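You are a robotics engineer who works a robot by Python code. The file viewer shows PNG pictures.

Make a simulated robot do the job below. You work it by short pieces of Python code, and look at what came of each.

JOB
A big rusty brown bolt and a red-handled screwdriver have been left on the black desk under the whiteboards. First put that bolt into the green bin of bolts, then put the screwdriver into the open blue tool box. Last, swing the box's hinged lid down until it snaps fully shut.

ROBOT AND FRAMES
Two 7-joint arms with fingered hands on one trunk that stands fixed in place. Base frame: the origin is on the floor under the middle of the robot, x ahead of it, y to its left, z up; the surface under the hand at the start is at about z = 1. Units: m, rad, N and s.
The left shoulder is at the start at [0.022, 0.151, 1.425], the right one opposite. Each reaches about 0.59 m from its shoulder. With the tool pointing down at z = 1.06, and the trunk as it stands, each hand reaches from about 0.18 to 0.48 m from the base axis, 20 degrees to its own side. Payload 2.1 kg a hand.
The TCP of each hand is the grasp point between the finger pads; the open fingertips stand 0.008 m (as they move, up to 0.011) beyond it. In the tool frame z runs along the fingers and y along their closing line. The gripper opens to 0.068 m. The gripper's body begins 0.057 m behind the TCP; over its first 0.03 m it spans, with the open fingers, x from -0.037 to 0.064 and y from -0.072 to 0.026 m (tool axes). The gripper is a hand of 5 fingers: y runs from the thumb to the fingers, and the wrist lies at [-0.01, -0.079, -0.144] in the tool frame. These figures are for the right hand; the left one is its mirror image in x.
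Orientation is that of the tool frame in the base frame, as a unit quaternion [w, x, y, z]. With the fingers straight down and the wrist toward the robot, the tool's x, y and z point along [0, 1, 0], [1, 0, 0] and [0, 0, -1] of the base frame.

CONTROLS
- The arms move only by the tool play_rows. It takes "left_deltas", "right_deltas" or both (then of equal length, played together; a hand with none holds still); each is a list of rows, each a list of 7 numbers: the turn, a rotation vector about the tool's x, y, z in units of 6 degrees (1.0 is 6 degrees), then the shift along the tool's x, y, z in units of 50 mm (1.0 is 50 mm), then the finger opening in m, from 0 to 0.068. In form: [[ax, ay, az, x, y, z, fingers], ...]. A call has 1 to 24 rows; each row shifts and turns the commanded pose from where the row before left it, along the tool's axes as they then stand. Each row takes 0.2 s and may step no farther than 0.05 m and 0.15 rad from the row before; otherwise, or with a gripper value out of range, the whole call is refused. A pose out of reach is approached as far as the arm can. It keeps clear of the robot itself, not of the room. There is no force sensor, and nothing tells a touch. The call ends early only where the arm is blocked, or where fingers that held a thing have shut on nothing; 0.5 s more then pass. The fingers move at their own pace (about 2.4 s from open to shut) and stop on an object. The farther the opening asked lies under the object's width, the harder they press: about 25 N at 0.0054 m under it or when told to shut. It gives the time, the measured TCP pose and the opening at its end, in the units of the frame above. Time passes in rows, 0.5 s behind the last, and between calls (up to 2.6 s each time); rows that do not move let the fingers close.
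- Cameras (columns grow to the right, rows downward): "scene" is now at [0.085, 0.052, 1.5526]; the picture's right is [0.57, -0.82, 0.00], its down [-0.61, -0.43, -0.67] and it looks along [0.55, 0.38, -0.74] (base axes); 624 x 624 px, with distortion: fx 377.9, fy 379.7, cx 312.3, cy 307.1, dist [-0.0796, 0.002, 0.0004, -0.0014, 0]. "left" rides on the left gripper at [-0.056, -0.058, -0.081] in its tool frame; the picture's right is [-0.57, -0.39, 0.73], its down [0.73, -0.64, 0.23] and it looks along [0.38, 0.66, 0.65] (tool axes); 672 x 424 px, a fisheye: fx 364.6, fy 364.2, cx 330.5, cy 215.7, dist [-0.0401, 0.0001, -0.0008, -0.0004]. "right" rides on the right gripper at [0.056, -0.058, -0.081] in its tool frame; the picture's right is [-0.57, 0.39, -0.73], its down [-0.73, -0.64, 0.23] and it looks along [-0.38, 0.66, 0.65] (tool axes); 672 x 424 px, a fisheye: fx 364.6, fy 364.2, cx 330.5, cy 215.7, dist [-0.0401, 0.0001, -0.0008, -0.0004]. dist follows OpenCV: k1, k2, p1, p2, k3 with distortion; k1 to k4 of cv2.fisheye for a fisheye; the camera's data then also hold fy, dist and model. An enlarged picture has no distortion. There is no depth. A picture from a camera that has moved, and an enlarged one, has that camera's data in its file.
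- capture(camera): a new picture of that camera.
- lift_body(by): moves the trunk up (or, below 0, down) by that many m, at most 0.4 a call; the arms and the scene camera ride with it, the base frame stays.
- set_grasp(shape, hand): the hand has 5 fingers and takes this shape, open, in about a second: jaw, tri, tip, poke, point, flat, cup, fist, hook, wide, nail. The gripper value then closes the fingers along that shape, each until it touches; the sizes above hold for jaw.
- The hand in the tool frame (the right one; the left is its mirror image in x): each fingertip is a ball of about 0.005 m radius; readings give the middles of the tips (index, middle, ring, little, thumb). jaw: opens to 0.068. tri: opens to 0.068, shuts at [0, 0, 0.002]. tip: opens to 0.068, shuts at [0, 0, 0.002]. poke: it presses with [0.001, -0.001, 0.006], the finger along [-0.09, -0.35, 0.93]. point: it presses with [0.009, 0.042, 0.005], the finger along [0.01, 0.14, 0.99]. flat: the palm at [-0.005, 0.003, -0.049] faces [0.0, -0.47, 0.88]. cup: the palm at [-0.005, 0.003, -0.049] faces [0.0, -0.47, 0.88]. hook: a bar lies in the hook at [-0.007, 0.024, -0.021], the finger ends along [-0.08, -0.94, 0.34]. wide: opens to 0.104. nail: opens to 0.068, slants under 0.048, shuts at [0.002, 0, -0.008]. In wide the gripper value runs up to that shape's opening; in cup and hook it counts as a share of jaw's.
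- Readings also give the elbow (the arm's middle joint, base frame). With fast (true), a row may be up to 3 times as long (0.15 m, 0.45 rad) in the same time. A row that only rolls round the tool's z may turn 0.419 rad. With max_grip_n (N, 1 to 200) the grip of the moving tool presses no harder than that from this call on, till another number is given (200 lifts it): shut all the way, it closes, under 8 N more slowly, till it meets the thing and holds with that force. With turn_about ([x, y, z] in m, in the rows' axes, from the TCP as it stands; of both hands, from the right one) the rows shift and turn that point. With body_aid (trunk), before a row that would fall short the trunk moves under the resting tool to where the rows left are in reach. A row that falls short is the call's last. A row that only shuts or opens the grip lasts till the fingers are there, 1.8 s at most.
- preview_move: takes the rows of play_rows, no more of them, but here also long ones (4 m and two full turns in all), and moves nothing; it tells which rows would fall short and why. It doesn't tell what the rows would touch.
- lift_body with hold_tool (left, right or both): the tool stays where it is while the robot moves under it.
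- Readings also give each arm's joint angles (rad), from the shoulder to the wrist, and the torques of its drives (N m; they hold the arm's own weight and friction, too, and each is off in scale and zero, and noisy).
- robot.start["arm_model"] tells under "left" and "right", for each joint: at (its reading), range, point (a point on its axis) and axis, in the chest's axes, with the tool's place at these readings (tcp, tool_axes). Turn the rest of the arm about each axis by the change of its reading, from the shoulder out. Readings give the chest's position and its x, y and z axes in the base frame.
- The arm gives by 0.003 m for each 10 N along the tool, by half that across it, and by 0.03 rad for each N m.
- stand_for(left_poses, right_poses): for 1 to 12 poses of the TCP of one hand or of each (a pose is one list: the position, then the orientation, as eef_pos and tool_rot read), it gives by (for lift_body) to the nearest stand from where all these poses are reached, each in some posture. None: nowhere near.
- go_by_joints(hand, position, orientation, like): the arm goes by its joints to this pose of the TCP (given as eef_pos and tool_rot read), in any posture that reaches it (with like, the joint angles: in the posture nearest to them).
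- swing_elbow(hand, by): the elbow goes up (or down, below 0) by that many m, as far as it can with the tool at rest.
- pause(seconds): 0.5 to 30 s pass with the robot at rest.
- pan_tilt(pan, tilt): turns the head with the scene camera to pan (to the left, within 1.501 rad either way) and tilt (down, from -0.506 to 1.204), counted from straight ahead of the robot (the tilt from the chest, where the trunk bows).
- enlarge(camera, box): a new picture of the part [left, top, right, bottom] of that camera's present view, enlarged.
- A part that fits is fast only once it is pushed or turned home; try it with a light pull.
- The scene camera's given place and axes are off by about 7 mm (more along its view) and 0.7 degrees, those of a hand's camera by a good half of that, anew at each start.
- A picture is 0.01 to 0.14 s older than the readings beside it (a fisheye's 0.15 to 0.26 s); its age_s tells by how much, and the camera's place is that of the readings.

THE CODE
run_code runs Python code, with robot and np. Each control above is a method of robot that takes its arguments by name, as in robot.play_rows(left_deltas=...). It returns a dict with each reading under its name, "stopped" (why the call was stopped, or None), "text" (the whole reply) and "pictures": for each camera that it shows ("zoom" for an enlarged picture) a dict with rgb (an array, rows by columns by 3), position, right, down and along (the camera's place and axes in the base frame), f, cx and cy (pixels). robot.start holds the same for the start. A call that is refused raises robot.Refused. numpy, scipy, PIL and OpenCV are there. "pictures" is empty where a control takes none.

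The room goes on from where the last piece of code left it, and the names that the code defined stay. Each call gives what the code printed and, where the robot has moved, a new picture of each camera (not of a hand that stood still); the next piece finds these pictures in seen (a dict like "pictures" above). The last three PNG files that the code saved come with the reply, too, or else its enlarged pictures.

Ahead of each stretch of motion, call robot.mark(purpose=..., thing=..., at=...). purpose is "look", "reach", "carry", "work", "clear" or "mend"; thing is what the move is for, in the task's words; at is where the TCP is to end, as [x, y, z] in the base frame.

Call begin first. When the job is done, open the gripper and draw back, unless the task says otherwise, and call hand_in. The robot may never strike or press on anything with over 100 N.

Request:
begin()

```text
The code runs in /workdir/runs/start0.
t: 0.0
left_eef_pos: [0.2237, 0.3375, 1.5162]
left_tool_rot: [0.0, 0.707, 0.708, 0.0]
left_gripper_width: 0.0678
left_shape: jaw
left_fingertips: [[-0.0045, 0.0386, 0.0022], [0.0068, 0.0398, 0.0033], [0.018, 0.039, 0.0001], [0.0273, 0.0373, -0.0124], [0.0004, -0.0389, 0.0014]]
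left_joint angles: [0.541, 2.009, 0.209, 1.618, 2.007, -1.627, 0.131]
left_joint torques: [1.29, 4.09, 1.96, -0.42, -0.01, 0.14, 0.03]
left_elbow: [-0.0083, 0.3485, 1.5215]
right_eef_pos: [0.2946, 0.0563, 1.5621]
right_tool_rot: [-0.001, 0.707, 0.707, -0.001]
right_gripper_width: 0.0679
right_shape: jaw
right_fingertips: [[0.0039, 0.0384, 0.0017], [-0.0066, 0.0392, 0.0028], [-0.0177, 0.0392, -0.0002], [-0.0276, 0.037, -0.0117], [0.0006, -0.0395, 0.0005]]
right_joint angles: [2.409, -0.047, -1.304, 1.023, -1.543, 1.885, -2.042]
right_joint torques: [4.5, 1.7, 1.48, -0.78, -0.19, -0.09, 0.02]
right_elbow: [0.1642, -0.1167, 1.5906]
trunk travel left (down, up): [-0.664, 0.24]
chest position: [0.0047, 0.0034, 1.4245]
chest axes: [[1.0, -0.0002, -0.0094], [0.0002, 1.0, -0.0023], [0.0094, 0.0023, 1.0]]
head pan, tilt: [0.611, 0.836]
at 0 s; pictures: scene, right, left
```

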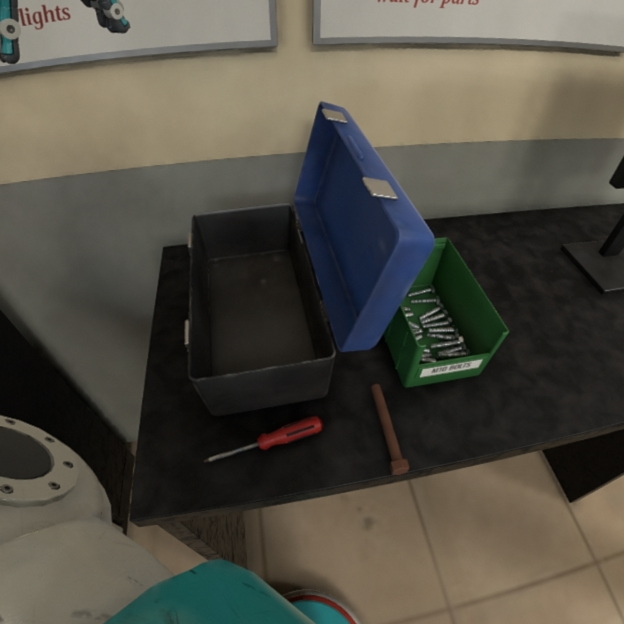

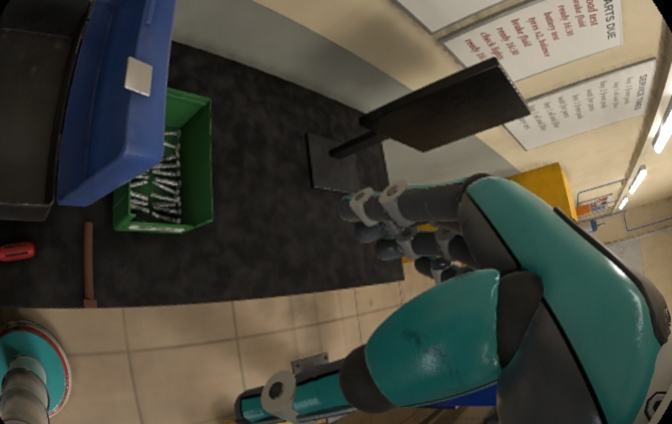

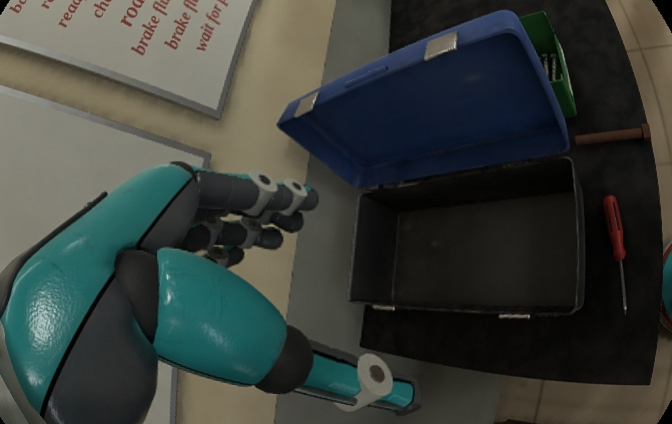

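```python
s=robot.start
for k,v in s.items():
    if k not in('pictures','text'): print(k,v)
for k,p in s['pictures'].items():
    print(k,{a:(b if a!='rgb' else b.shape) for a,b in p.items()})
print([m for m in dir(robot) if not m.startswith('_')])
```

```text
stopped None
t 0.0
left_eef_pos [0.2237, 0.3375, 1.5162]
left_tool_rot [0.0, 0.707, 0.708, 0.0]
left_gripper_width 0.0678
left_shape jaw
left_fingertips [[-0.0045, 0.0386, 0.0022], [0.0068, 0.0398, 0.0033], [0.018, 0.039, 0.0001], [0.0273, 0.0373, -0.0124], [0.0004, -0.0389, 0.0014]]
left_joint angles [0.541, 2.009, 0.209, 1.618, 2.007, -1.627, 0.131]
left_joint torques [1.29, 4.09, 1.96, -0.42, -0.01, 0.14, 0.03]
left_elbow [-0.0083, 0.3485, 1.5215]
right_eef_pos [0.2946, 0.0563, 1.5621]
right_tool_rot [-0.001, 0.707, 0.707, -0.001]
right_gripper_width 0.0679
right_shape jaw
right_fingertips [[0.0039, 0.0384, 0.0017], [-0.0066, 0.0392, 0.0028], [-0.0177, 0.0392, -0.0002], [-0.0276, 0.037, -0.0117], [0.0006, -0.0395, 0.0005]]
right_joint angles [2.409, -0.047, -1.304, 1.023, -1.543, 1.885, -2.042]
right_joint torques [4.5, 1.7, 1.48, -0.78, -0.19, -0.09, 0.02]
right_elbow [0.1642, -0.1167, 1.5906]
trunk travel left (down, up) [-0.664, 0.24]
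chest position [0.0047, 0.0034, 1.4245]
chest axes [[1.0, -0.0002, -0.0094], [0.0002, 1.0, -0.0023], [0.0094, 0.0023, 1.0]]
head pan, tilt [0.611, 0.836]
arm_model {'left': {'at': [0.5407, 2.00818, 0.20909, 1.61844, 2.008, -1.627, 0.13055], 'range': [[-1.15192, 2.96706], [-0.40143, 2.56563], [-2.56563, 2.56563], [0.03491, 2.51327], [-2.86234, 2.86234], [-2.00713, 2.00713], [-3.00197, 3.00197]], 'point': [[0.0166, 0.0883, 0.0004], [0.0166, 0.1475, 0.0006], [0.0022, 0.2068, 0.0245], [-0.0125, 0.3429, 0.0971], [0.0313, 0.3572, 0.149], [0.1341, 0.339, 0.2379], [0.1676, 0.3392, 0.1943]], 'axis': [[0.0, -1.0, -0.0023], [0.8561, -0.0012, 0.5168], [0.2189, -0.905, -0.3647], [0.6357, 0.4158, -0.6503], [-0.7498, 0.1324, -0.6483], [-0.103, -0.9912, -0.0834], [-0.6105, -0.0032, 0.792]], 'slides': [False, False, False, False, False, False, False], 'tcp': [0.2148, 0.3297, 0.0949], 'tool_axes': [[-0.0002, 1.0, 0.0039], [0.9999, 0.0001, 0.0109], [0.0109, 0.0039, -0.9999]]}, 'right': {'at': [2.40838, -0.04677, -1.30324, 1.02294, -1.54339, 1.88478, -2.04204], 'range': [[-1.15192, 2.96706], [-0.40143, 2.56563], [-2.56563, 2.56563], [0.03491, 2.51327], [-2.86234, 2.86234], [-2.00713, 2.00713], [-3.00197, 3.00197]], 'point': [[0.0166, -0.095, 0.0], [0.0166, -0.1542, -0.0001], [0.0603, -0.1512, 0.0486], [0.1565, -0.1199, 0.166], [0.1838, -0.0771, 0.2132], [0.2048, 0.0388, 0.2833], [0.2384, 0.039, 0.2397]], 'axis': [[0.0, -1.0, -0.0023], [0.7446, 0.0016, -0.6675], [0.6668, 0.0451, 0.7439], [-0.7098, -0.2657, 0.6523], [0.1535, 0.8456, 0.5113], [-0.7066, 0.4556, -0.5414], [0.6096, 0.0035, -0.7927]], 'slides': [False, False, False, False, False, False, False], 'tcp': [0.2855, 0.0493, 0.1403], 'tool_axes': [[-0.0007, 1.0, 0.0039], [1.0, 0.0006, 0.0098], [0.0098, 0.0039, -0.9999]]}}
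scene {'position': array([0.085 , 0.052 , 1.5526]), 'right': array([ 5.738e-01, -8.190e-01,  5.000e-04]), 'down': array([-0.6091, -0.4272, -0.6682]), 'along': array([ 0.5474,  0.3831, -0.744 ]), 'f': 377.9, 'cx': 312.3, 'cy': 307.1, 'fy': 379.7, 'dist': array([-0.0796,  0.002 ,  0.0004, -0.0014,  0.    ]), 'model': 'radial', 'age_s': 0.02, 'rgb': (624, 624, 3)}
right {'position': array([0.2383, 0.111 , 1.6424]), 'right': array([ 0.3886, -0.5657,  0.7272]), 'down': array([-0.6402, -0.7334, -0.2284]), 'along': array([ 0.6626, -0.3769, -0.6473]), 'f': 364.6, 'cx': 330.5, 'cy': 215.7, 'fy': 364.2, 'dist': array([-0.0401,  0.0001, -0.0008, -0.0004]), 'model': 'fisheye', 'age_s': 0.226, 'rgb': (424, 672, 3)}
left {'position': array([0.1662, 0.281 , 1.5959]), 'right': array([-0.387, -0.567, -0.727]), 'down': array([-0.642 ,  0.7317, -0.2289]), 'along': array([ 0.6618,  0.3782, -0.6473]), 'f': 364.6, 'cx': 330.5, 'cy': 215.7, 'fy': 364.2, 'dist': array([-0.0401,  0.0001, -0.0008, -0.0004]), 'model': 'fisheye', 'age_s': 0.23, 'rgb': (424, 672, 3)}
['Refused', 'start']
at 0 s; pictures: none, as the robot has not moved
```

```python
import cv2, numpy as np
from PIL import Image
from scipy.spatial.transform import Rotation as Rot
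np.set_printoptions(precision=4,suppress=True,linewidth=160)
def Kof(p): return np.array([[p['f'],0,p['cx']],[0,p.get('fy',p['f']),p['cy']],[0,0,1.]])
def Rof(p): return np.array([p['right'],p['down'],p['along']]).T
def ray(p,u,v):
    pt=np.array([[[u,v]]],float)
    m=p.get('model')
    if m=='fisheye': n=cv2.fisheye.undistortPoints(pt,Kof(p),np.array(p['dist']))[0,0]
    elif p.get('dist') is not None: n=cv2.undistortPointsIter(pt,Kof(p),np.array(p['dist']),None,None,(3,100,1e-9))[0,0]
    else: n=[(u-p['cx'])/p['f'],(v-p['cy'])/p.get('fy',p['f'])]
    d=Rof(p)@np.array([n[0],n[1],1]); return np.array(p['position']),d/np.linalg.norm(d)
def proj(p,X):
    X=np.atleast_2d(np.array(X,float)); c=(X-np.array(p['position']))@Rof(p)
    m=p.get('model')
    if m=='fisheye': return cv2.fisheye.projectPoints(c[None],np.zeros(3),np.zeros(3),Kof(p),np.array(p['dist']))[0][0]
    d=np.array(p['dist']) if p.get('dist') is not None else np.zeros(5)
    return cv2.projectPoints(c,np.zeros(3),np.zeros(3),Kof(p),d)[0][:,0]
def onz(p,u,v,z):
    o,d=ray(p,u,v); return o+d*(z-o[2])/d[2]
def tri(obs):
    A=np.zeros((3,3));b=np.zeros(3);rs=[]
    for p,u,v in obs:
        o,d=ray(p,u,v);M=np.eye(3)-np.outer(d,d);A+=M;b+=M@o;rs.append((o,M))
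    X=np.linalg.solve(A,b); return X,[round(float(np.linalg.norm(M@(X-o))),4) for o,M in rs]
def crop(p,box,s,name):
    im=Image.fromarray(p['rgb']).crop(box); im=im.resize((im.width*s,im.height*s),Image.BICUBIC); im.save(name)
S0=robot.start['pictures']
z1=robot.enlarge(camera='scene',box=[190,340,430,500])['pictures']['zoom']
z2=robot.enlarge(camera='scene',box=[360,220,530,400])['pictures']['zoom']
z3=robot.enlarge(camera='scene',box=[160,90,460,430])['pictures']['zoom']
for z in (z1,z2,z3): print({a:(b if a!='rgb' else b.shape) for a,b in z.items()})
```

```text
{'position': array([0.085 , 0.052 , 1.5526]), 'right': array([ 0.5738, -0.819 ,  0.0005]), 'down': array([-0.6091, -0.4272, -0.6682]), 'along': array([ 0.5474,  0.3831, -0.744 ]), 'f': 953.4, 'cx': 317.2, 'cy': 20.8, 'age_s': 0.02, 'rgb': (624, 624, 3)}
{'position': array([0.085 , 0.052 , 1.5526]), 'right': array([ 0.5738, -0.819 ,  0.0005]), 'down': array([-0.6091, -0.4272, -0.6682]), 'along': array([ 0.5474,  0.3831, -0.744 ]), 'f': 1270.9, 'cx': -147.9, 'cy': 301.9, 'age_s': 0.02, 'rgb': (624, 624, 3)}
{'position': array([0.085 , 0.052 , 1.5526]), 'right': array([ 0.5738, -0.819 ,  0.0005]), 'down': array([-0.6091, -0.4272, -0.6682]), 'along': array([ 0.5474,  0.3831, -0.744 ]), 'f': 672.2, 'cx': 315.4, 'cy': 401.5, 'age_s': 0.02, 'rgb': (624, 624, 3)}
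at 0 s; pictures: 002_zoom.png, 003_zoom.png, 004_zoom.png
```

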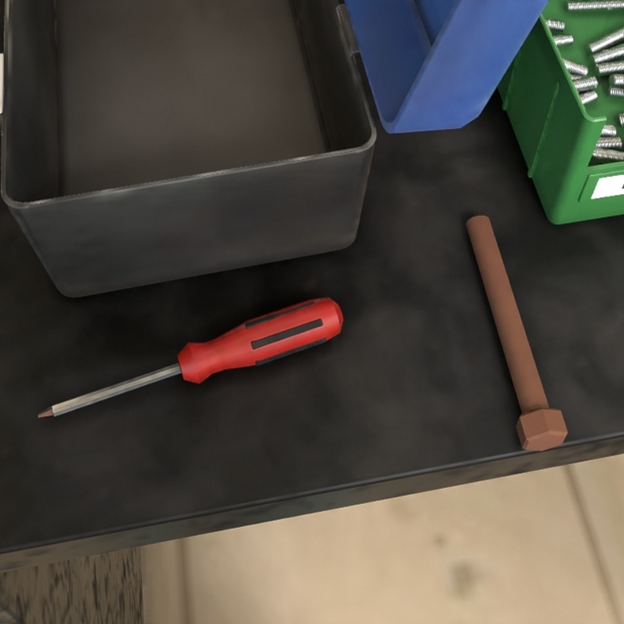

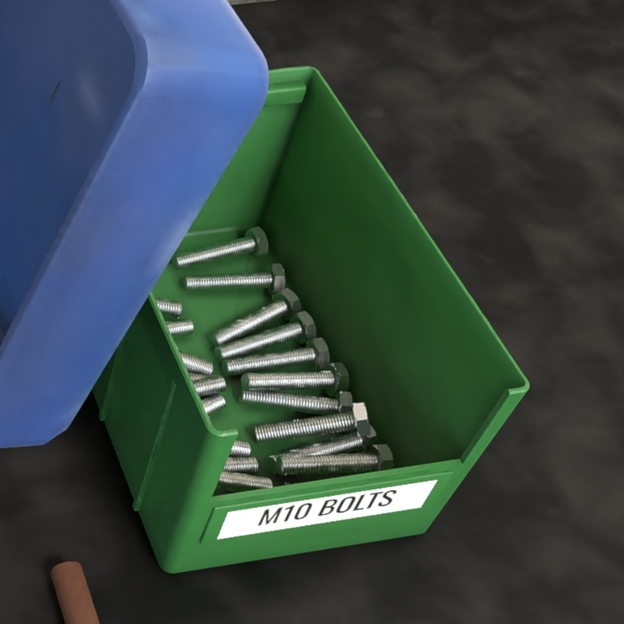

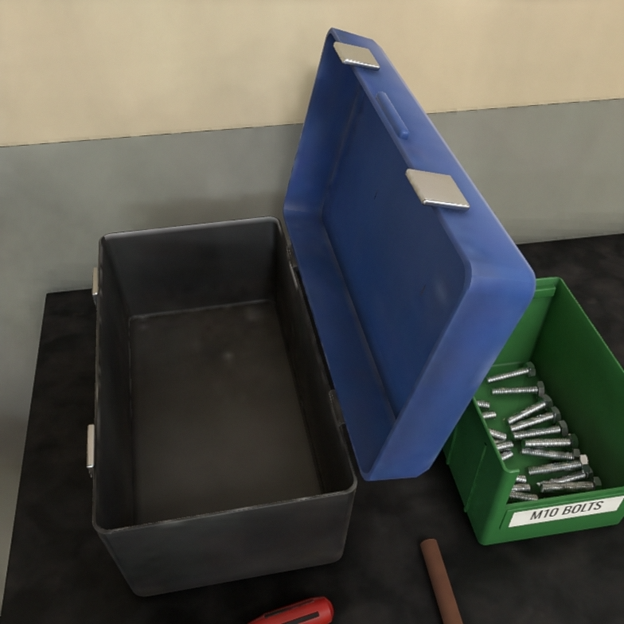

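```python
l1=robot.enlarge(camera='left',box=[520,100,672,330])['pictures']['zoom']
r1=robot.enlarge(camera='right',box=[0,80,240,320])['pictures']['zoom']
l2=robot.enlarge(camera='left',box=[265,0,605,340])['pictures']['zoom']
for z in (l1,r1,l2): print({a:(b if a!='rgb' else b.shape) for a,b in z.items()})
```

```text
{'position': array([0.1662, 0.281 , 1.5959]), 'right': array([-0.387, -0.567, -0.727]), 'down': array([-0.642 ,  0.7317, -0.2289]), 'along': array([ 0.6618,  0.3782, -0.6473]), 'f': 625.4, 'cx': -344.1, 'cy': 338.2, 'age_s': 0.23, 'rgb': (672, 672, 3)}
{'position': array([0.2383, 0.111 , 1.6424]), 'right': array([ 0.3886, -0.5657,  0.7272]), 'down': array([-0.6402, -0.7334, -0.2284]), 'along': array([ 0.6626, -0.3769, -0.6473]), 'f': 530.4, 'cx': 806.7, 'cy': 379.7, 'age_s': 0.226, 'rgb': (672, 672, 3)}
{'position': array([0.1662, 0.281 , 1.5959]), 'right': array([-0.387, -0.567, -0.727]), 'down': array([-0.642 ,  0.7317, -0.2289]), 'along': array([ 0.6618,  0.3782, -0.6473]), 'f': 469.1, 'cx': 99.0, 'cy': 450.6, 'age_s': 0.23, 'rgb': (672, 672, 3)}
at 0 s; pictures: 005_zoom.png, 006_zoom.png, 007_zoom.png
```

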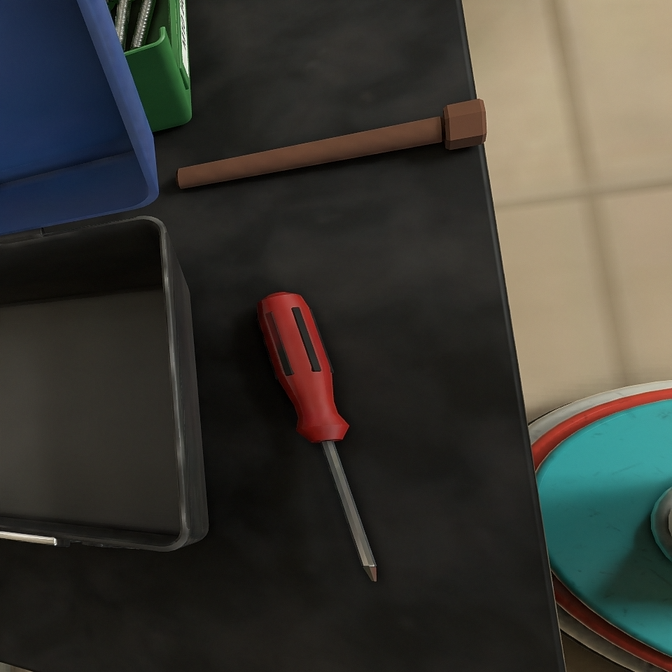

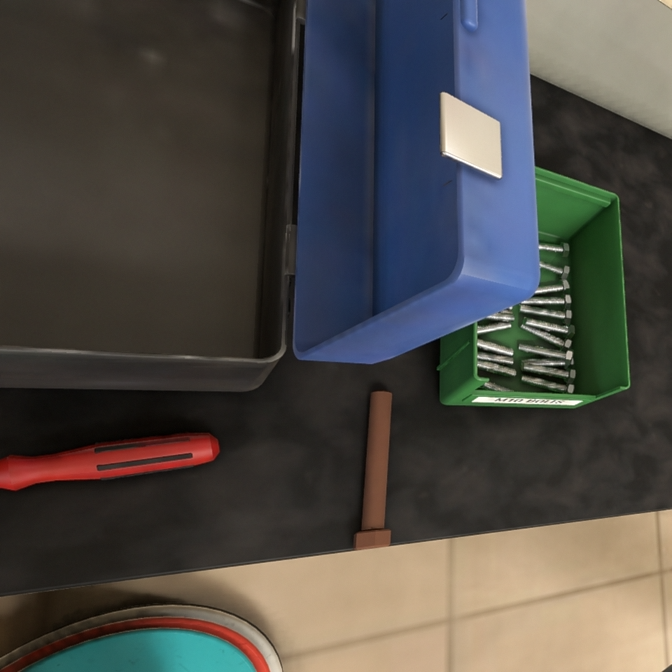

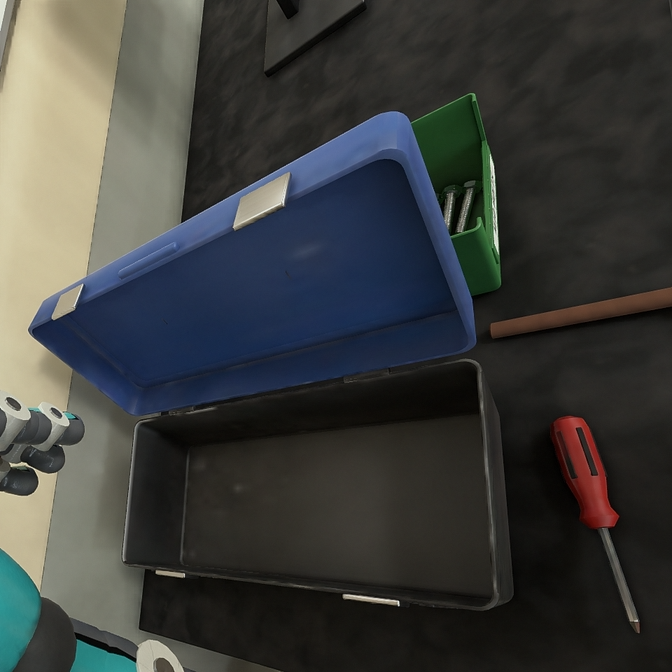

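```python
OBS={
'bolt tip':[(z1,478,221),(l1,181,178),(r1,381,394)],
'bolt head':[(z1,541,429),(l1,465,124),(r1,373,539)],
'sd tip':[(z1,39,416),(l1,375,581)],
'sd end':[(z1,340,315),(l1,279,295),(r1,218,447)],
'sd neck':[(z1,181,369),(l1,328,441)],
'latchA':[(z3,406,170),(r1,441,93),(l2,240,197)],
'latchB':[(z3,449,175),(r1,500,121),(l2,290,173)],
'latchC':[(z3,469,207),(r1,501,178),(l2,285,205)],
'latchD':[(z3,423,203),(r1,442,153),(l2,234,229)],
'latch2A':[(z3,334,42),(l2,60,296)],
'latch2C':[(z3,379,67),(l2,75,309)],
'bin FLb':[(z2,170,572),(r1,444,404),(l1,190,122)],
'bin FRt':[(z2,527,385),(r1,629,387),(l2,473,94)],
'bin BRt':[(z2,313,68),(r1,618,195)],
'bin FLt':[(z2,215,434),(r1,478,378),(l1,163,40)],
'box NR':[(z1,372,146),(r1,281,357),(l1,160,220)],
'box NL':[(z1,9,203),(l1,183,544)],
'box FL':[(z3,102,236),(l2,124,563)],
'box FR':[(z3,277,218),(l2,137,421)],
'lid near rim top':[(z3,470,275),(r1,459,274),(l2,398,152)],
'lid near rim bot':[(z3,365,477),(r1,297,357),(l2,474,347)],
'lid far rim top':[(z3,331,30),(l2,29,331)],
'floor FL':[(z3,131,317),(l2,183,562)],
'floor FR':[(z3,273,299),(l2,188,449)],
}
for k,o in OBS.items(): print(k,*tri(o))
```

```text
bolt tip [0.4074 0.1433 1.0099] [0.0065, 0.0038, 0.0033]
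bolt head [0.309  0.0509 1.0181] [0.0072, 0.0033, 0.0044]
sd tip [0.1531 0.2852 1.0166] [0.0012, 0.0012]
sd end [0.3009 0.1803 1.0135] [0.0052, 0.0031, 0.0025]
sd neck [0.2193 0.238  1.0163] [0.0025, 0.0025]
latchA [0.4471 0.226  1.3473] [0.0156, 0.0041, 0.0128]
latchB [0.4515 0.1992 1.3443] [0.0105, 0.0169, 0.011]
latchC [0.4769 0.1955 1.2984] [0.0035, 0.0045, 0.0023]
latchD [0.4672 0.2258 1.3061] [0.0072, 0.0147, 0.0208]
latch2A [0.5717 0.3675 1.3535] [0.012, 0.012]
latch2C [0.6703 0.3878 1.2855] [0.001, 0.001]
bin FLb [0.4416 0.1019 0.998 ] [0.0066, 0.0044, 0.0028]
bin FRt [0.5398 0.0012 1.1217] [0.0098, 0.0056, 0.0046]
bin BRt [0.7348 0.1696 1.0901] [0.0058, 0.0058]
bin FLt [0.4372 0.1028 1.1207] [0.0083, 0.004, 0.0046]
box NR [0.3538 0.1959 1.1155] [0.0063, 0.0031, 0.0034]
box NL [0.2085 0.3319 1.1208] [0.002, 0.002]
box FL [0.4834 0.6257 1.1084] [0.0031, 0.0031]
box FR [0.6266 0.4811 1.1131] [0.006, 0.006]
lid near rim top [0.3983 0.155  1.3166] [0.0075, 0.0024, 0.0054]
lid near rim bot [0.3576 0.1894 1.1323] [0.0059, 0.0032, 0.0032]
lid far rim top [0.6754 0.443  1.3123] [0.0061, 0.0061]
floor FL [0.4768 0.6027 1.0028] [0.003, 0.003]
floor FR [0.6158 0.4877 0.9931] [0.0036, 0.0036]
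at 0 s; pictures: none, as the robot has not moved
```

```python
r2=robot.enlarge(camera='right',box=[100,130,225,255])['pictures']['zoom']
r3=robot.enlarge(camera='right',box=[20,0,200,180])['pictures']['zoom']
z4=robot.enlarge(camera='scene',box=[300,95,420,215])['pictures']['zoom']
```

```text
at 0 s; pictures: 008_zoom.png, 009_zoom.png, 010_zoom.png
```

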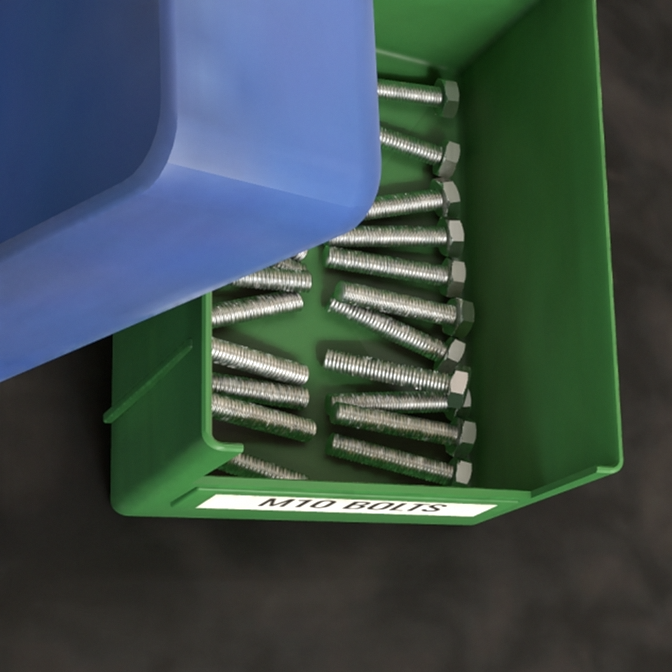

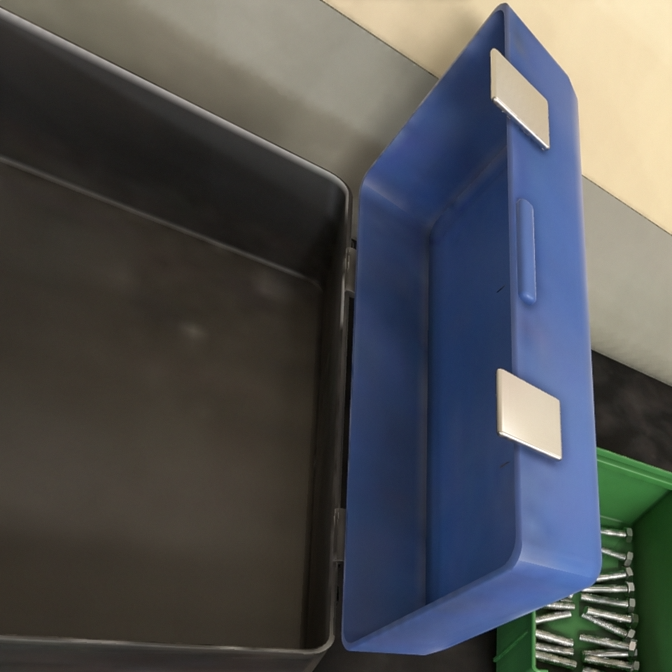

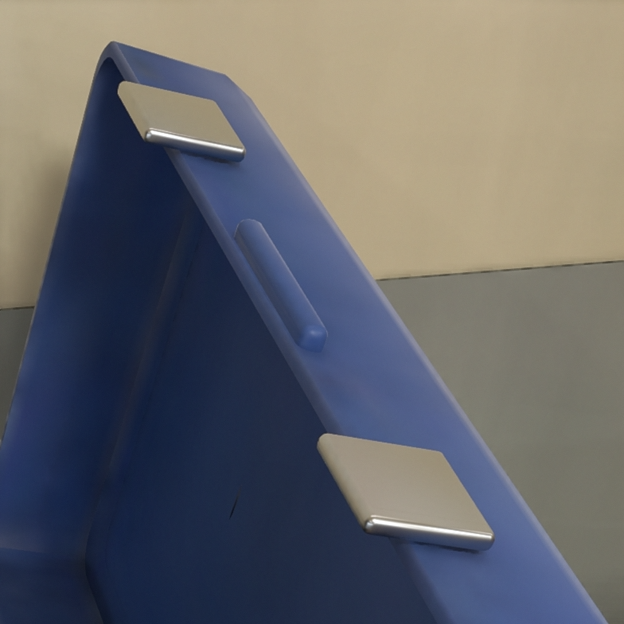

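```python
l3=robot.enlarge(camera='left',box=[340,200,670,424])['pictures']['zoom']
z5=robot.enlarge(camera='scene',box=[110,190,360,540])['pictures']['zoom']
z6=robot.enlarge(camera='scene',box=[400,150,624,450])['pictures']['zoom']
```

```text
at 0 s; pictures: 011_zoom.png, 012_zoom.png, 013_zoom.png
```

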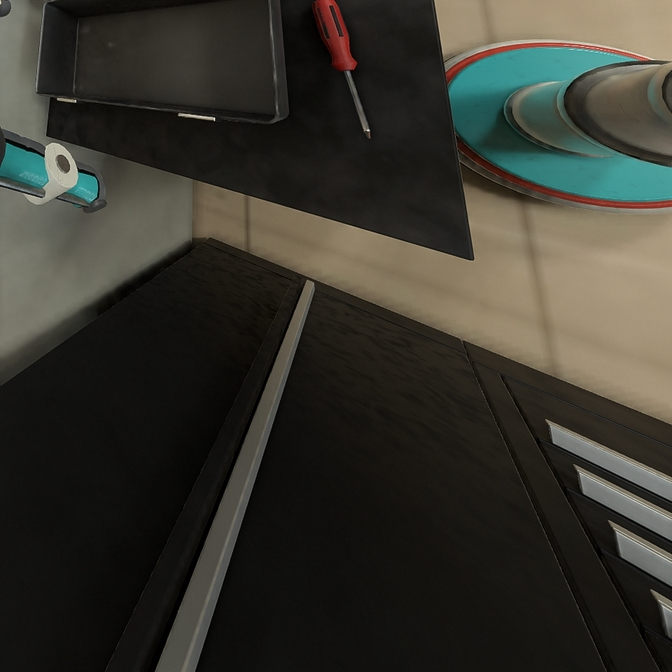

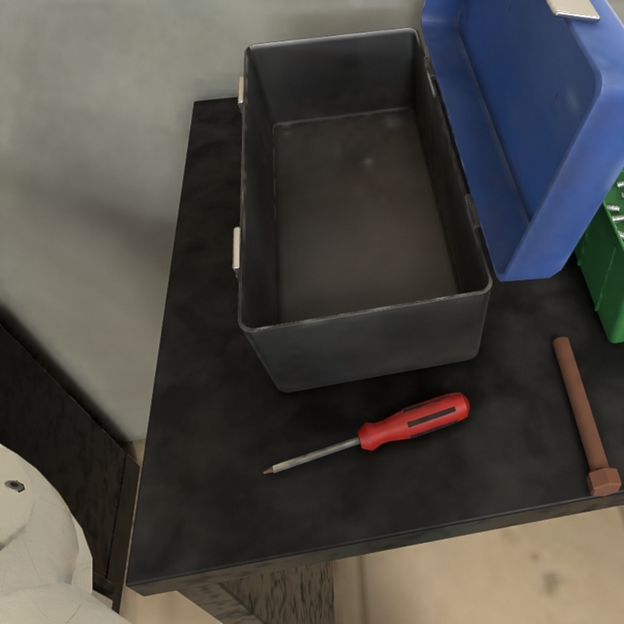

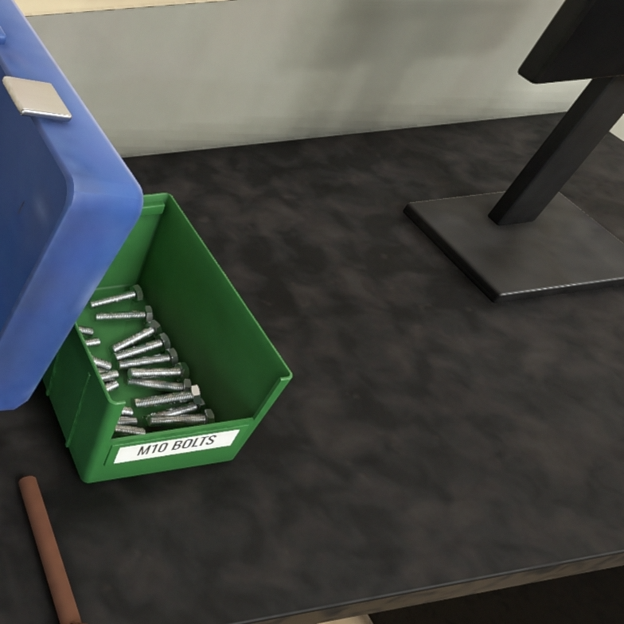

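```python
from scipy.optimize import least_squares
for p in (z1,z2,z3,z4,z5,z6,S0['scene']): p['cam']='scene'
for p in (l1,l2,l3,S0['left']): p['cam']='left'
for p in (r1,r2,r3,S0['right']): p['cam']='right'
OBS.update({
'latchA':[(z4,318,435),(r3,498,370),(l2,234,229)],
'latchB':[(z4,442,452),(r3,560,400),(l2,240,197)],
'latchC':[(z4,493,538),(r3,562,458),(l2,290,173)],
'latchD':[(z4,365,523),(r3,499,432),(l2,285,205)],
'latch2A':[(z4,119,83),(r3,492,49),(l2,52,319)],
'latch2B':[(z4,214,100),(r3,548,101),(l2,61,295)],
'latch2C':[(z4,244,152),(r3,549,148),(l2,84,284)],
'latch2D':[(z4,146,135),(r3,492,97),(l2,75,309)],
'desk NL':[(z5,127,585),(l3,473,260)],
'desk FL':[(z5,194,101),(l3,47,136)],
'spot':[(z5,367,162),(r3,192,331),(l2,238,488)],
'label TL':[(z2,227,512),(r2,217,494)],
'label TR':[(z2,437,480),(r2,497,504)],
'label BR':[(z2,420,507),(r2,471,516)],
'label BL':[(z2,217,540),(r2,196,507)],
'mon BL':[(z6,404,210),(l2,266,76),(S0['right'],305,133)],
'mon FL':[(z6,496,303),(l2,366,7),(S0['right'],311,188)],
})
OBS['lid far rim top']=[(z4,112,43),(l2,29,331),(r3,505,5)]
OBS['floor FR']=[(z3,273,299),(l2,188,449),(r3,320,283)]
W={k:1 for k in OBS}
for k in ['box NR','box NL','box FL','box FR','lid near rim top','lid near rim bot','lid far rim top','floor FL','floor FR','bin FLb','bin FLt','sd end','mon BL','mon FL']: W[k]=0.4
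CORR={c:np.zeros(6) for c in('scene','left','right')}
def corr(p,C=None):
    C=C or CORR; c=C[p['cam']]; R=Rof(p); R2=R@Rot.from_rotvec(c[:3]).as_matrix()
    q=dict(p); q['position']=np.array(p['position'])+R@c[3:]; q['right'],q['down'],q['along']=R2.T; return q
def bundle(OBS,extra=None):
    keys=list(OBS); X0=np.array([tri(OBS[k])[0] for k in keys])
    loc={k:[(p['cam'],Rof(p),np.array(p['position']),Rof(p).T@ray(p,u,v)[1]) for p,u,v in OBS[k]] for k in keys}
    cams=['scene','left','right']
    def res(x,show=False):
        C={c:x[6*i:6*i+6] for i,c in enumerate(cams)}; X=x[18:].reshape(-1,3); r=[]
        dR={c:Rot.from_rotvec(C[c][:3]).as_matrix() for c in cams}
        for k,P in zip(keys,X):
            e=[]
            for c,R,o,d in loc[k]:
                v=dR[c].T@(R.T@(P-o)-C[c][3:]); v/=np.linalg.norm(v); ee=np.cross(v,d)
                r+=list(ee/0.0015*W.get(k,1)); e.append(round(np.linalg.norm(ee)*1000,1))
            if show: print(k,P,e)
        for c in cams:
            s=1 if c=='scene' else .55
            r+=list(C[c][:3]/(0.008*s))+list(C[c][3:]/(np.array([.004,.004,.006])*s))
        if extra: r+=list(extra(dict(zip(keys,X))))
        return np.array(r)
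    sol=least_squares(res,np.r_[np.zeros(18),X0.ravel()],loss='soft_l1',x_scale=0.01)
    res(sol.x,True)
    return {c:sol.x[6*i:6*i+6] for i,c in enumerate(cams)},dict(zip(keys,sol.x[18:].reshape(-1,3)))
def ex(P):
    zs=[P[k][2] for k in('desk NL','desk FL','mon BL','mon FL','bin FLb')]
    return [(z-np.mean(zs))/0.002 for z in zs]+[(P['latch'+a][2]-P['latch2'+a][2])/0.001 for a in 'ABCD']+[(P['label TL'][2]-P['label TR'][2])/0.001]
CORR,PT=bundle(OBS,ex); print(CORR)
```

```text
bolt tip [0.4113 0.1417 1.0052] [np.float64(0.6), np.float64(0.5), np.float64(0.7)]
bolt head [0.3129 0.0469 1.0073] [np.float64(0.6), np.float64(0.4), np.float64(0.3)]
sd tip [0.1532 0.2864 1.0075] [np.float64(0.1), np.float64(0.1)]
sd end [0.3037 0.1796 1.0067] [np.float64(0.4), np.float64(0.7), np.float64(0.5)]
sd neck [0.2214 0.238  1.006 ] [np.float64(0.2), np.float64(0.2)]
latchA [0.463  0.2355 1.3331] [np.float64(0.5), np.float64(1.6), np.float64(1.2)]
latchB [0.4877 0.2132 1.3254] [np.float64(1.2), np.float64(1.0), np.float64(2.0)]
latchC [0.4616 0.1858 1.3238] [np.float64(0.4), np.float64(0.9), np.float64(0.6)]
latchD [0.4368 0.2078 1.3322] [np.float64(0.4), np.float64(0.9), np.float64(0.9)]
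latch2A [0.6184 0.3991 1.333 ] [np.float64(0.5), np.float64(0.5), np.float64(0.5)]
latch2C [0.6169 0.3496 1.3238] [np.float64(0.2), np.float64(0.5), np.float64(0.4)]
bin FLb [0.4459 0.0995 0.9934] [np.float64(1.9), np.float64(1.1), np.float64(2.1)]
bin FRt [ 0.5442 -0.0025  1.1206] [np.float64(1.0), np.float64(1.1), np.float64(1.2)]
bin BRt [0.715  0.1629 1.1156] [np.float64(0.2), np.float64(0.1)]
bin FLt [0.4406 0.1007 1.1194] [np.float64(0.8), np.float64(0.7), np.float64(0.4)]
box NR [0.3561 0.1952 1.1145] [np.float64(1.3), np.float64(2.6), np.float64(2.2)]
box NL [0.2091 0.3324 1.1209] [np.float64(0.7), np.float64(0.6)]
box FL [0.479  0.6181 1.1198] [np.float64(0.3), np.float64(0.3)]
box FR [0.6277 0.4792 1.1182] [np.float64(1.1), np.float64(0.9)]
lid near rim top [0.3988 0.1537 1.3209] [np.float64(1.1), np.float64(1.0), np.float64(0.9)]
lid near rim bot [0.3598 0.1886 1.1318] [np.float64(1.5), np.float64(2.0), np.float64(1.2)]
lid far rim top [0.6719 0.439  1.3206] [np.float64(2.5), np.float64(1.3), np.float64(0.7)]
floor FL [0.4761 0.5996 1.0095] [np.float64(0.3), np.float64(0.3)]
floor FR [0.6204 0.4874 0.993 ] [np.float64(1.8), np.float64(1.5), np.float64(1.3)]
latch2B [0.6428 0.3768 1.3255] [np.float64(0.4), np.float64(0.4), np.float64(0.3)]
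latch2D [0.5924 0.3719 1.3318] [np.float64(1.1), np.float64(0.7), np.float64(0.9)]
desk NL [0.0328 0.3174 0.993 ] [np.float64(0.5), np.float64(0.4)]
desk FL [0.456  0.7408 0.9938] [np.float64(1.1), np.float64(0.7)]
spot [0.5011 0.4646 0.998 ] [np.float64(1.5), np.float64(0.2), np.float64(1.1)]
label TL [0.4528 0.0853 1.0553] [np.float64(0.4), np.float64(0.4)]
label TR [0.5279 0.0102 1.0553] [np.float64(0.3), np.float64(0.3)]
label BR [0.5266 0.0105 1.0329] [np.float64(0.4), np.float64(0.4)]
label BL [0.4533 0.085  1.03  ] [np.float64(0.2), np.float64(0.2)]
mon BL [ 1.0255 -0.0564  0.9934] [np.float64(0.8), np.float64(1.0), np.float64(1.7)]
mon FL [ 0.9096 -0.1708  0.9934] [np.float64(1.1), np.float64(0.6), np.float64(1.4)]
{'scene': array([-0.0016,  0.004 , -0.0028,  0.0038, -0.0056, -0.0147]), 'left': array([ 0.0005, -0.0018,  0.0023,  0.0012,  0.0012, -0.0002]), 'right': array([ 0.0007, -0.0008,  0.0008, -0.0002, -0.0006,  0.0008])}
at 0 s; pictures: none, as the robot has not moved
```

```python
A=np.array([1,1,0])/2**.5; B=np.array([-1,1,0])/2**.5; UP=np.array([0,0,1.]); D=np.array([A,B,UP]).T
def dk(P): return np.array(P)@D
def bs(*p): return D@np.array(p if len(p)==3 else p[0],float)
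for k,v in PT.items(): print(k,dk(v))
AM=robot.start['arm_model']
def q2R(q): return Rot.from_quat([q[1],q[2],q[3],q[0]]).as_matrix()
def R2q(R): q=Rot.from_matrix(R).as_quat(); return [float(q[3]),float(q[0]),float(q[1]),float(q[2])]
def rv(ax,deg): return Rot.from_rotvec(np.array(ax,float)*np.radians(deg)).as_matrix()
def fk(hand,q,cp,cR):
    m=AM[hand]; R=np.eye(3); t=np.zeros(3); pts=[];axs=[]
    for i in range(7):
        p=np.array(m['point'][i]);a=np.array(m['axis'][i]);a/=np.linalg.norm(a)
        pts.append(R@p+t);axs.append(R@a)
        Ri=cv2.Rodrigues(a*(q[i]-m['at'][i]))[0]; t=t+R@(p-Ri@p); R=R@Ri
    P=R@np.array(m['tcp'])+t; T=R@np.array(m['tool_axes']).T
    return cp+cR@P,cR@T,np.array(pts)@cR.T+cp,np.array(axs)@cR.T
cp0=np.array(s['chest position']); cR0=np.array(s['chest axes']).T
for h in('left','right'):
    P,T,pts,axs=fk(h,s[h+'_joint angles'],cp0,cR0); print(h,P,s[h+'_eef_pos']); print((pts-P)@T); print(axs@T); print(np.linalg.norm(pts[3]-pts[1]),np.linalg.norm(pts[5]-pts[3]))
R0=np.array([A,-B,-UP]).T
def pose(P,R): return [float(v) for v in P]+R2q(R)
for nm,P in [('bolt',bs(.29,-.189,1.005)),('bin',bs(.44,-.32,1.04))]:
    for t in (0,15,30,45):
        R=rv(B,-t)@R0
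        try: r=robot.stand_for(left_poses=[pose(P,R)]); print(nm,t,dk(R[:,2]),r['text'])
        except Exception as e: print(e)
```

```text
bolt tip [ 0.391  -0.1907  1.0052]
bolt head [ 0.2544 -0.188   1.0073]
sd tip [0.3109 0.0942 1.0075]
sd end [ 0.3417 -0.0878  1.0067]
sd neck [0.3249 0.0117 1.006 ]
latchA [ 0.4939 -0.1609  1.3331]
latchB [ 0.4956 -0.1941  1.3254]
latchC [ 0.4577 -0.195   1.3238]
latchD [ 0.4558 -0.162   1.3322]
latch2A [ 0.7194 -0.1551  1.333 ]
latch2C [ 0.6834 -0.189   1.3238]
bin FLb [ 0.3856 -0.2449  0.9934]
bin FRt [ 0.3831 -0.3866  1.1206]
bin BRt [ 0.6208 -0.3904  1.1156]
bin FLt [ 0.3828 -0.2404  1.1194]
box NR [ 0.3898 -0.1138  1.1145]
box NL [0.3829 0.0872 1.1209]
box FL [0.7757 0.0984 1.1198]
box FR [ 0.7827 -0.105   1.1182]
lid near rim top [ 0.3907 -0.1733  1.3209]
lid near rim bot [ 0.3878 -0.1211  1.1318]
lid far rim top [ 0.7855 -0.1647  1.3206]
floor FL [0.7606 0.0873 1.0095]
floor FR [ 0.7833 -0.0941  0.993 ]
latch2B [ 0.721  -0.188   1.3255]
latch2D [ 0.6818 -0.1559  1.3318]
desk NL [0.2476 0.2013 0.993 ]
desk FL [0.8463 0.2014 0.9938]
spot [ 0.6829 -0.0259  0.998 ]
label TL [ 0.3805 -0.2599  1.0553]
label TR [ 0.3805 -0.366   1.0553]
label BR [ 0.3798 -0.3649  1.0329]
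label BL [ 0.3806 -0.2604  1.03  ]
mon BL [ 0.6852 -0.765   0.9934]
mon FL [ 0.5224 -0.7639  0.9934]
left [0.2204 0.3335 1.5168] [0.2237, 0.3375, 1.5162]
[[-0.2417 -0.1997  0.0913]
 [-0.1825 -0.1995  0.0914]
 [-0.1231 -0.2136  0.0676]
 [ 0.0133 -0.2273 -0.0046]
 [ 0.0278 -0.1829 -0.056 ]
 [ 0.0099 -0.0791 -0.1438]
 [ 0.0099 -0.0461 -0.0999]]
[[-1.     -0.0019 -0.0025]
 [-0.0004  0.8618 -0.5073]
 [-0.9068  0.2135  0.3634]
 [ 0.4122  0.629   0.6592]
 [ 0.1304 -0.7568  0.6406]
 [-0.9914 -0.1044  0.0787]
 [-0.     -0.6019 -0.7987]]
0.21986632266164668 0.20331040232148653
right [0.2915 0.0529 1.562 ] [0.2946, 0.0563, 1.5621]
[[-0.1446 -0.2703  0.1371]
 [-0.2038 -0.2703  0.1371]
 [-0.2007 -0.2262  0.0888]
 [-0.169  -0.1288 -0.0276]
 [-0.126  -0.101  -0.0744]
 [-0.0099 -0.0793 -0.1438]
 [-0.0099 -0.0461 -0.0999]]
[[-1.     -0.0003 -0.0008]
 [-0.0007  0.7384  0.6745]
 [ 0.0474  0.6739 -0.7375]
 [-0.2627 -0.704  -0.66  ]
 [ 0.8474  0.1589 -0.5066]
 [ 0.4539 -0.7117  0.5363]
 [-0.      0.6019  0.7987]]
0.2198686870081273 0.20317454121581913
bolt 0 [ 0.  0. -1.] by: -0.1
bolt 15 [ 0.2588  0.     -0.9659] by: -0.1
bolt 30 [ 0.5   -0.    -0.866] by: -0.1
bolt 45 [ 0.7071  0.     -0.7071] by: -0.1
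bin 0 [ 0.  0. -1.] by: None
bin 15 [ 0.2588  0.     -0.9659] by: None
bin 30 [ 0.5   -0.    -0.866] by: None
bin 45 [ 0.7071  0.     -0.7071] by: -0.3
at 0 s; pictures: scene
```

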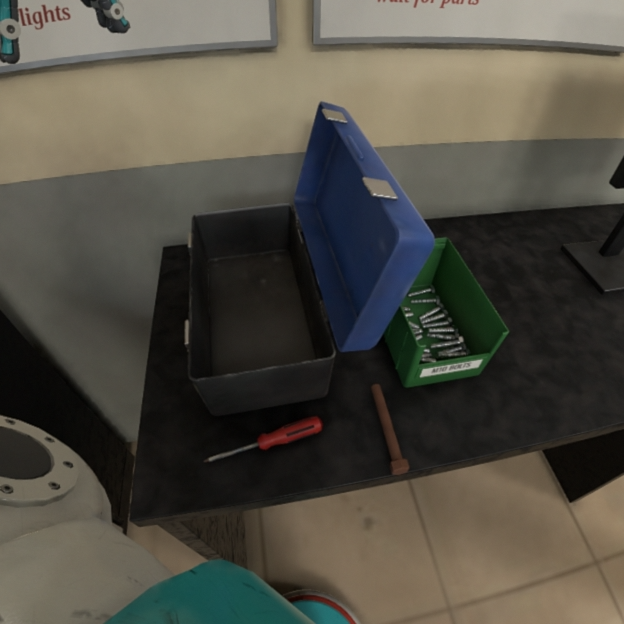

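```python
ZT=0.994
# box frame (in desk coords): origin on hinge axis at near end
byaw=np.radians(1.47); BR=rv([0,0,1],1.47)
BO=np.array([0.3865,-0.1165,0.0])   # near right corner
def bx(a,b,z): return BO+BR@np.array([a,b,z],float)
HB,HZ=-0.004,1.121; LW,LD,LL=0.208,0.052,0.40
def lidp(a,r,h,ang):
    t=np.radians(ang); return bx(a,HB+r*np.cos(t)-h*np.sin(t),HZ+r*np.sin(t)+h*np.cos(t))
def cub(f,r1,r2,r3):
    E=[]
    for j in r2:
        for k in r3: E.append((f(r1[0],j,k),f(r1[1],j,k)))
    for i in r1:
        for k in r3: E.append((f(i,r2[0],k),f(i,r2[1],k)))
        for j in r2: E.append((f(i,j,r3[0]),f(i,j,r3[1])))
    return E
I=lambda *p: np.array(p,float)
def wires(ang=104.5):
    return cub(bx,(0,.40),(0,.208),(ZT,1.119))+cub(lambda a,r,h:lidp(a,r,h,ang),(0,LL),(0.004,.004+LW),(0,LD))+cub(I,(.381,.622),(-.389,-.239),(ZT,1.119))+[(I(.381,-.389,1.064),I(.381,-.239,1.064)),(I(.2476,.2,ZT),I(.2476,-.6,ZT))]
def overlay(p,E,name,pts=None,sc=1):
    im=cv2.resize(p['rgb'].copy(),None,fx=sc,fy=sc,interpolation=cv2.INTER_CUBIC); q=corr(p)
    for e0,e1 in E:
        X=np.linspace(e0,e1,20)@D.T
        ok=((X-q['position'])@q['along'])>0.02
        if ok.sum()<2: continue
        uv=(proj(q,X[ok])+.5)*sc-.5; cv2.polylines(im,[np.int32(np.clip(uv,-1e4,1e4)*16)],False,(255,255,0),1,cv2.LINE_AA,4)
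    if pts is not None:
        for P in pts:
            X=bs(P[:3]); uv=(proj(q,X)[0]+.5)*sc-.5; rr=(P[3]*q['f']*sc/((X-q['position'])@q['along'])) if len(P)>3 else 2
            cv2.circle(im,(int(uv[0]*16),int(uv[1]*16)),int(abs(rr)*16),(255,0,255),1,cv2.LINE_AA,4)
    Image.fromarray(im).save(name)
overlay(z3,wires(),'o1.png'); overlay(r1,wires(),'o2.png'); overlay(l2,wires(),'o3.png')
for nm,o in {'pile1':[(z2,361,417),(r2,459,388)],'pile2':[(z2,257,433),(r2,326,358)],'pile3':[(z2,244,381),(r2,337,292)],'lipR':[(z2,461,461),(r2,530,493)]}.items():
    X,e=tri([(corr(p),u,v) for p,u,v in o]); print(nm,dk(X),e)
r=robot.preview_move(left_deltas=[[0,0,0,-1,0,2,0.04]]); print(r)
```

```text
pile1 [ 0.4386 -0.3627  1.0297] [0.0001, 0.0001]
pile2 [ 0.4536 -0.3165  1.006 ] [0.0003, 0.0003]
pile3 [ 0.4799 -0.3167  1.0185] [0.0, 0.0]
lipR [ 0.3839 -0.3768  1.0637] [0.0004, 0.0004]
{'stopped': None, 'text': 'every row is in reach\nleft fingertips at the last pose, as now bent (base frame): [[0.261, 0.281, 1.414], [0.262, 0.292, 1.413], [0.262, 0.303, 1.416], [0.26, 0.313, 1.428], [0.184, 0.285, 1.415]]', 'every row is in reach': '', 'left fingertips at the last pose, as now bent (base frame)': [[0.261, 0.281, 1.414], [0.262, 0.292, 1.413], [0.262, 0.303, 1.416], [0.26, 0.313, 1.428], [0.184, 0.285, 1.415]], 'pictures': {}}
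at 0 s; pictures: scene, o1.png, o2.png, o3.png
```

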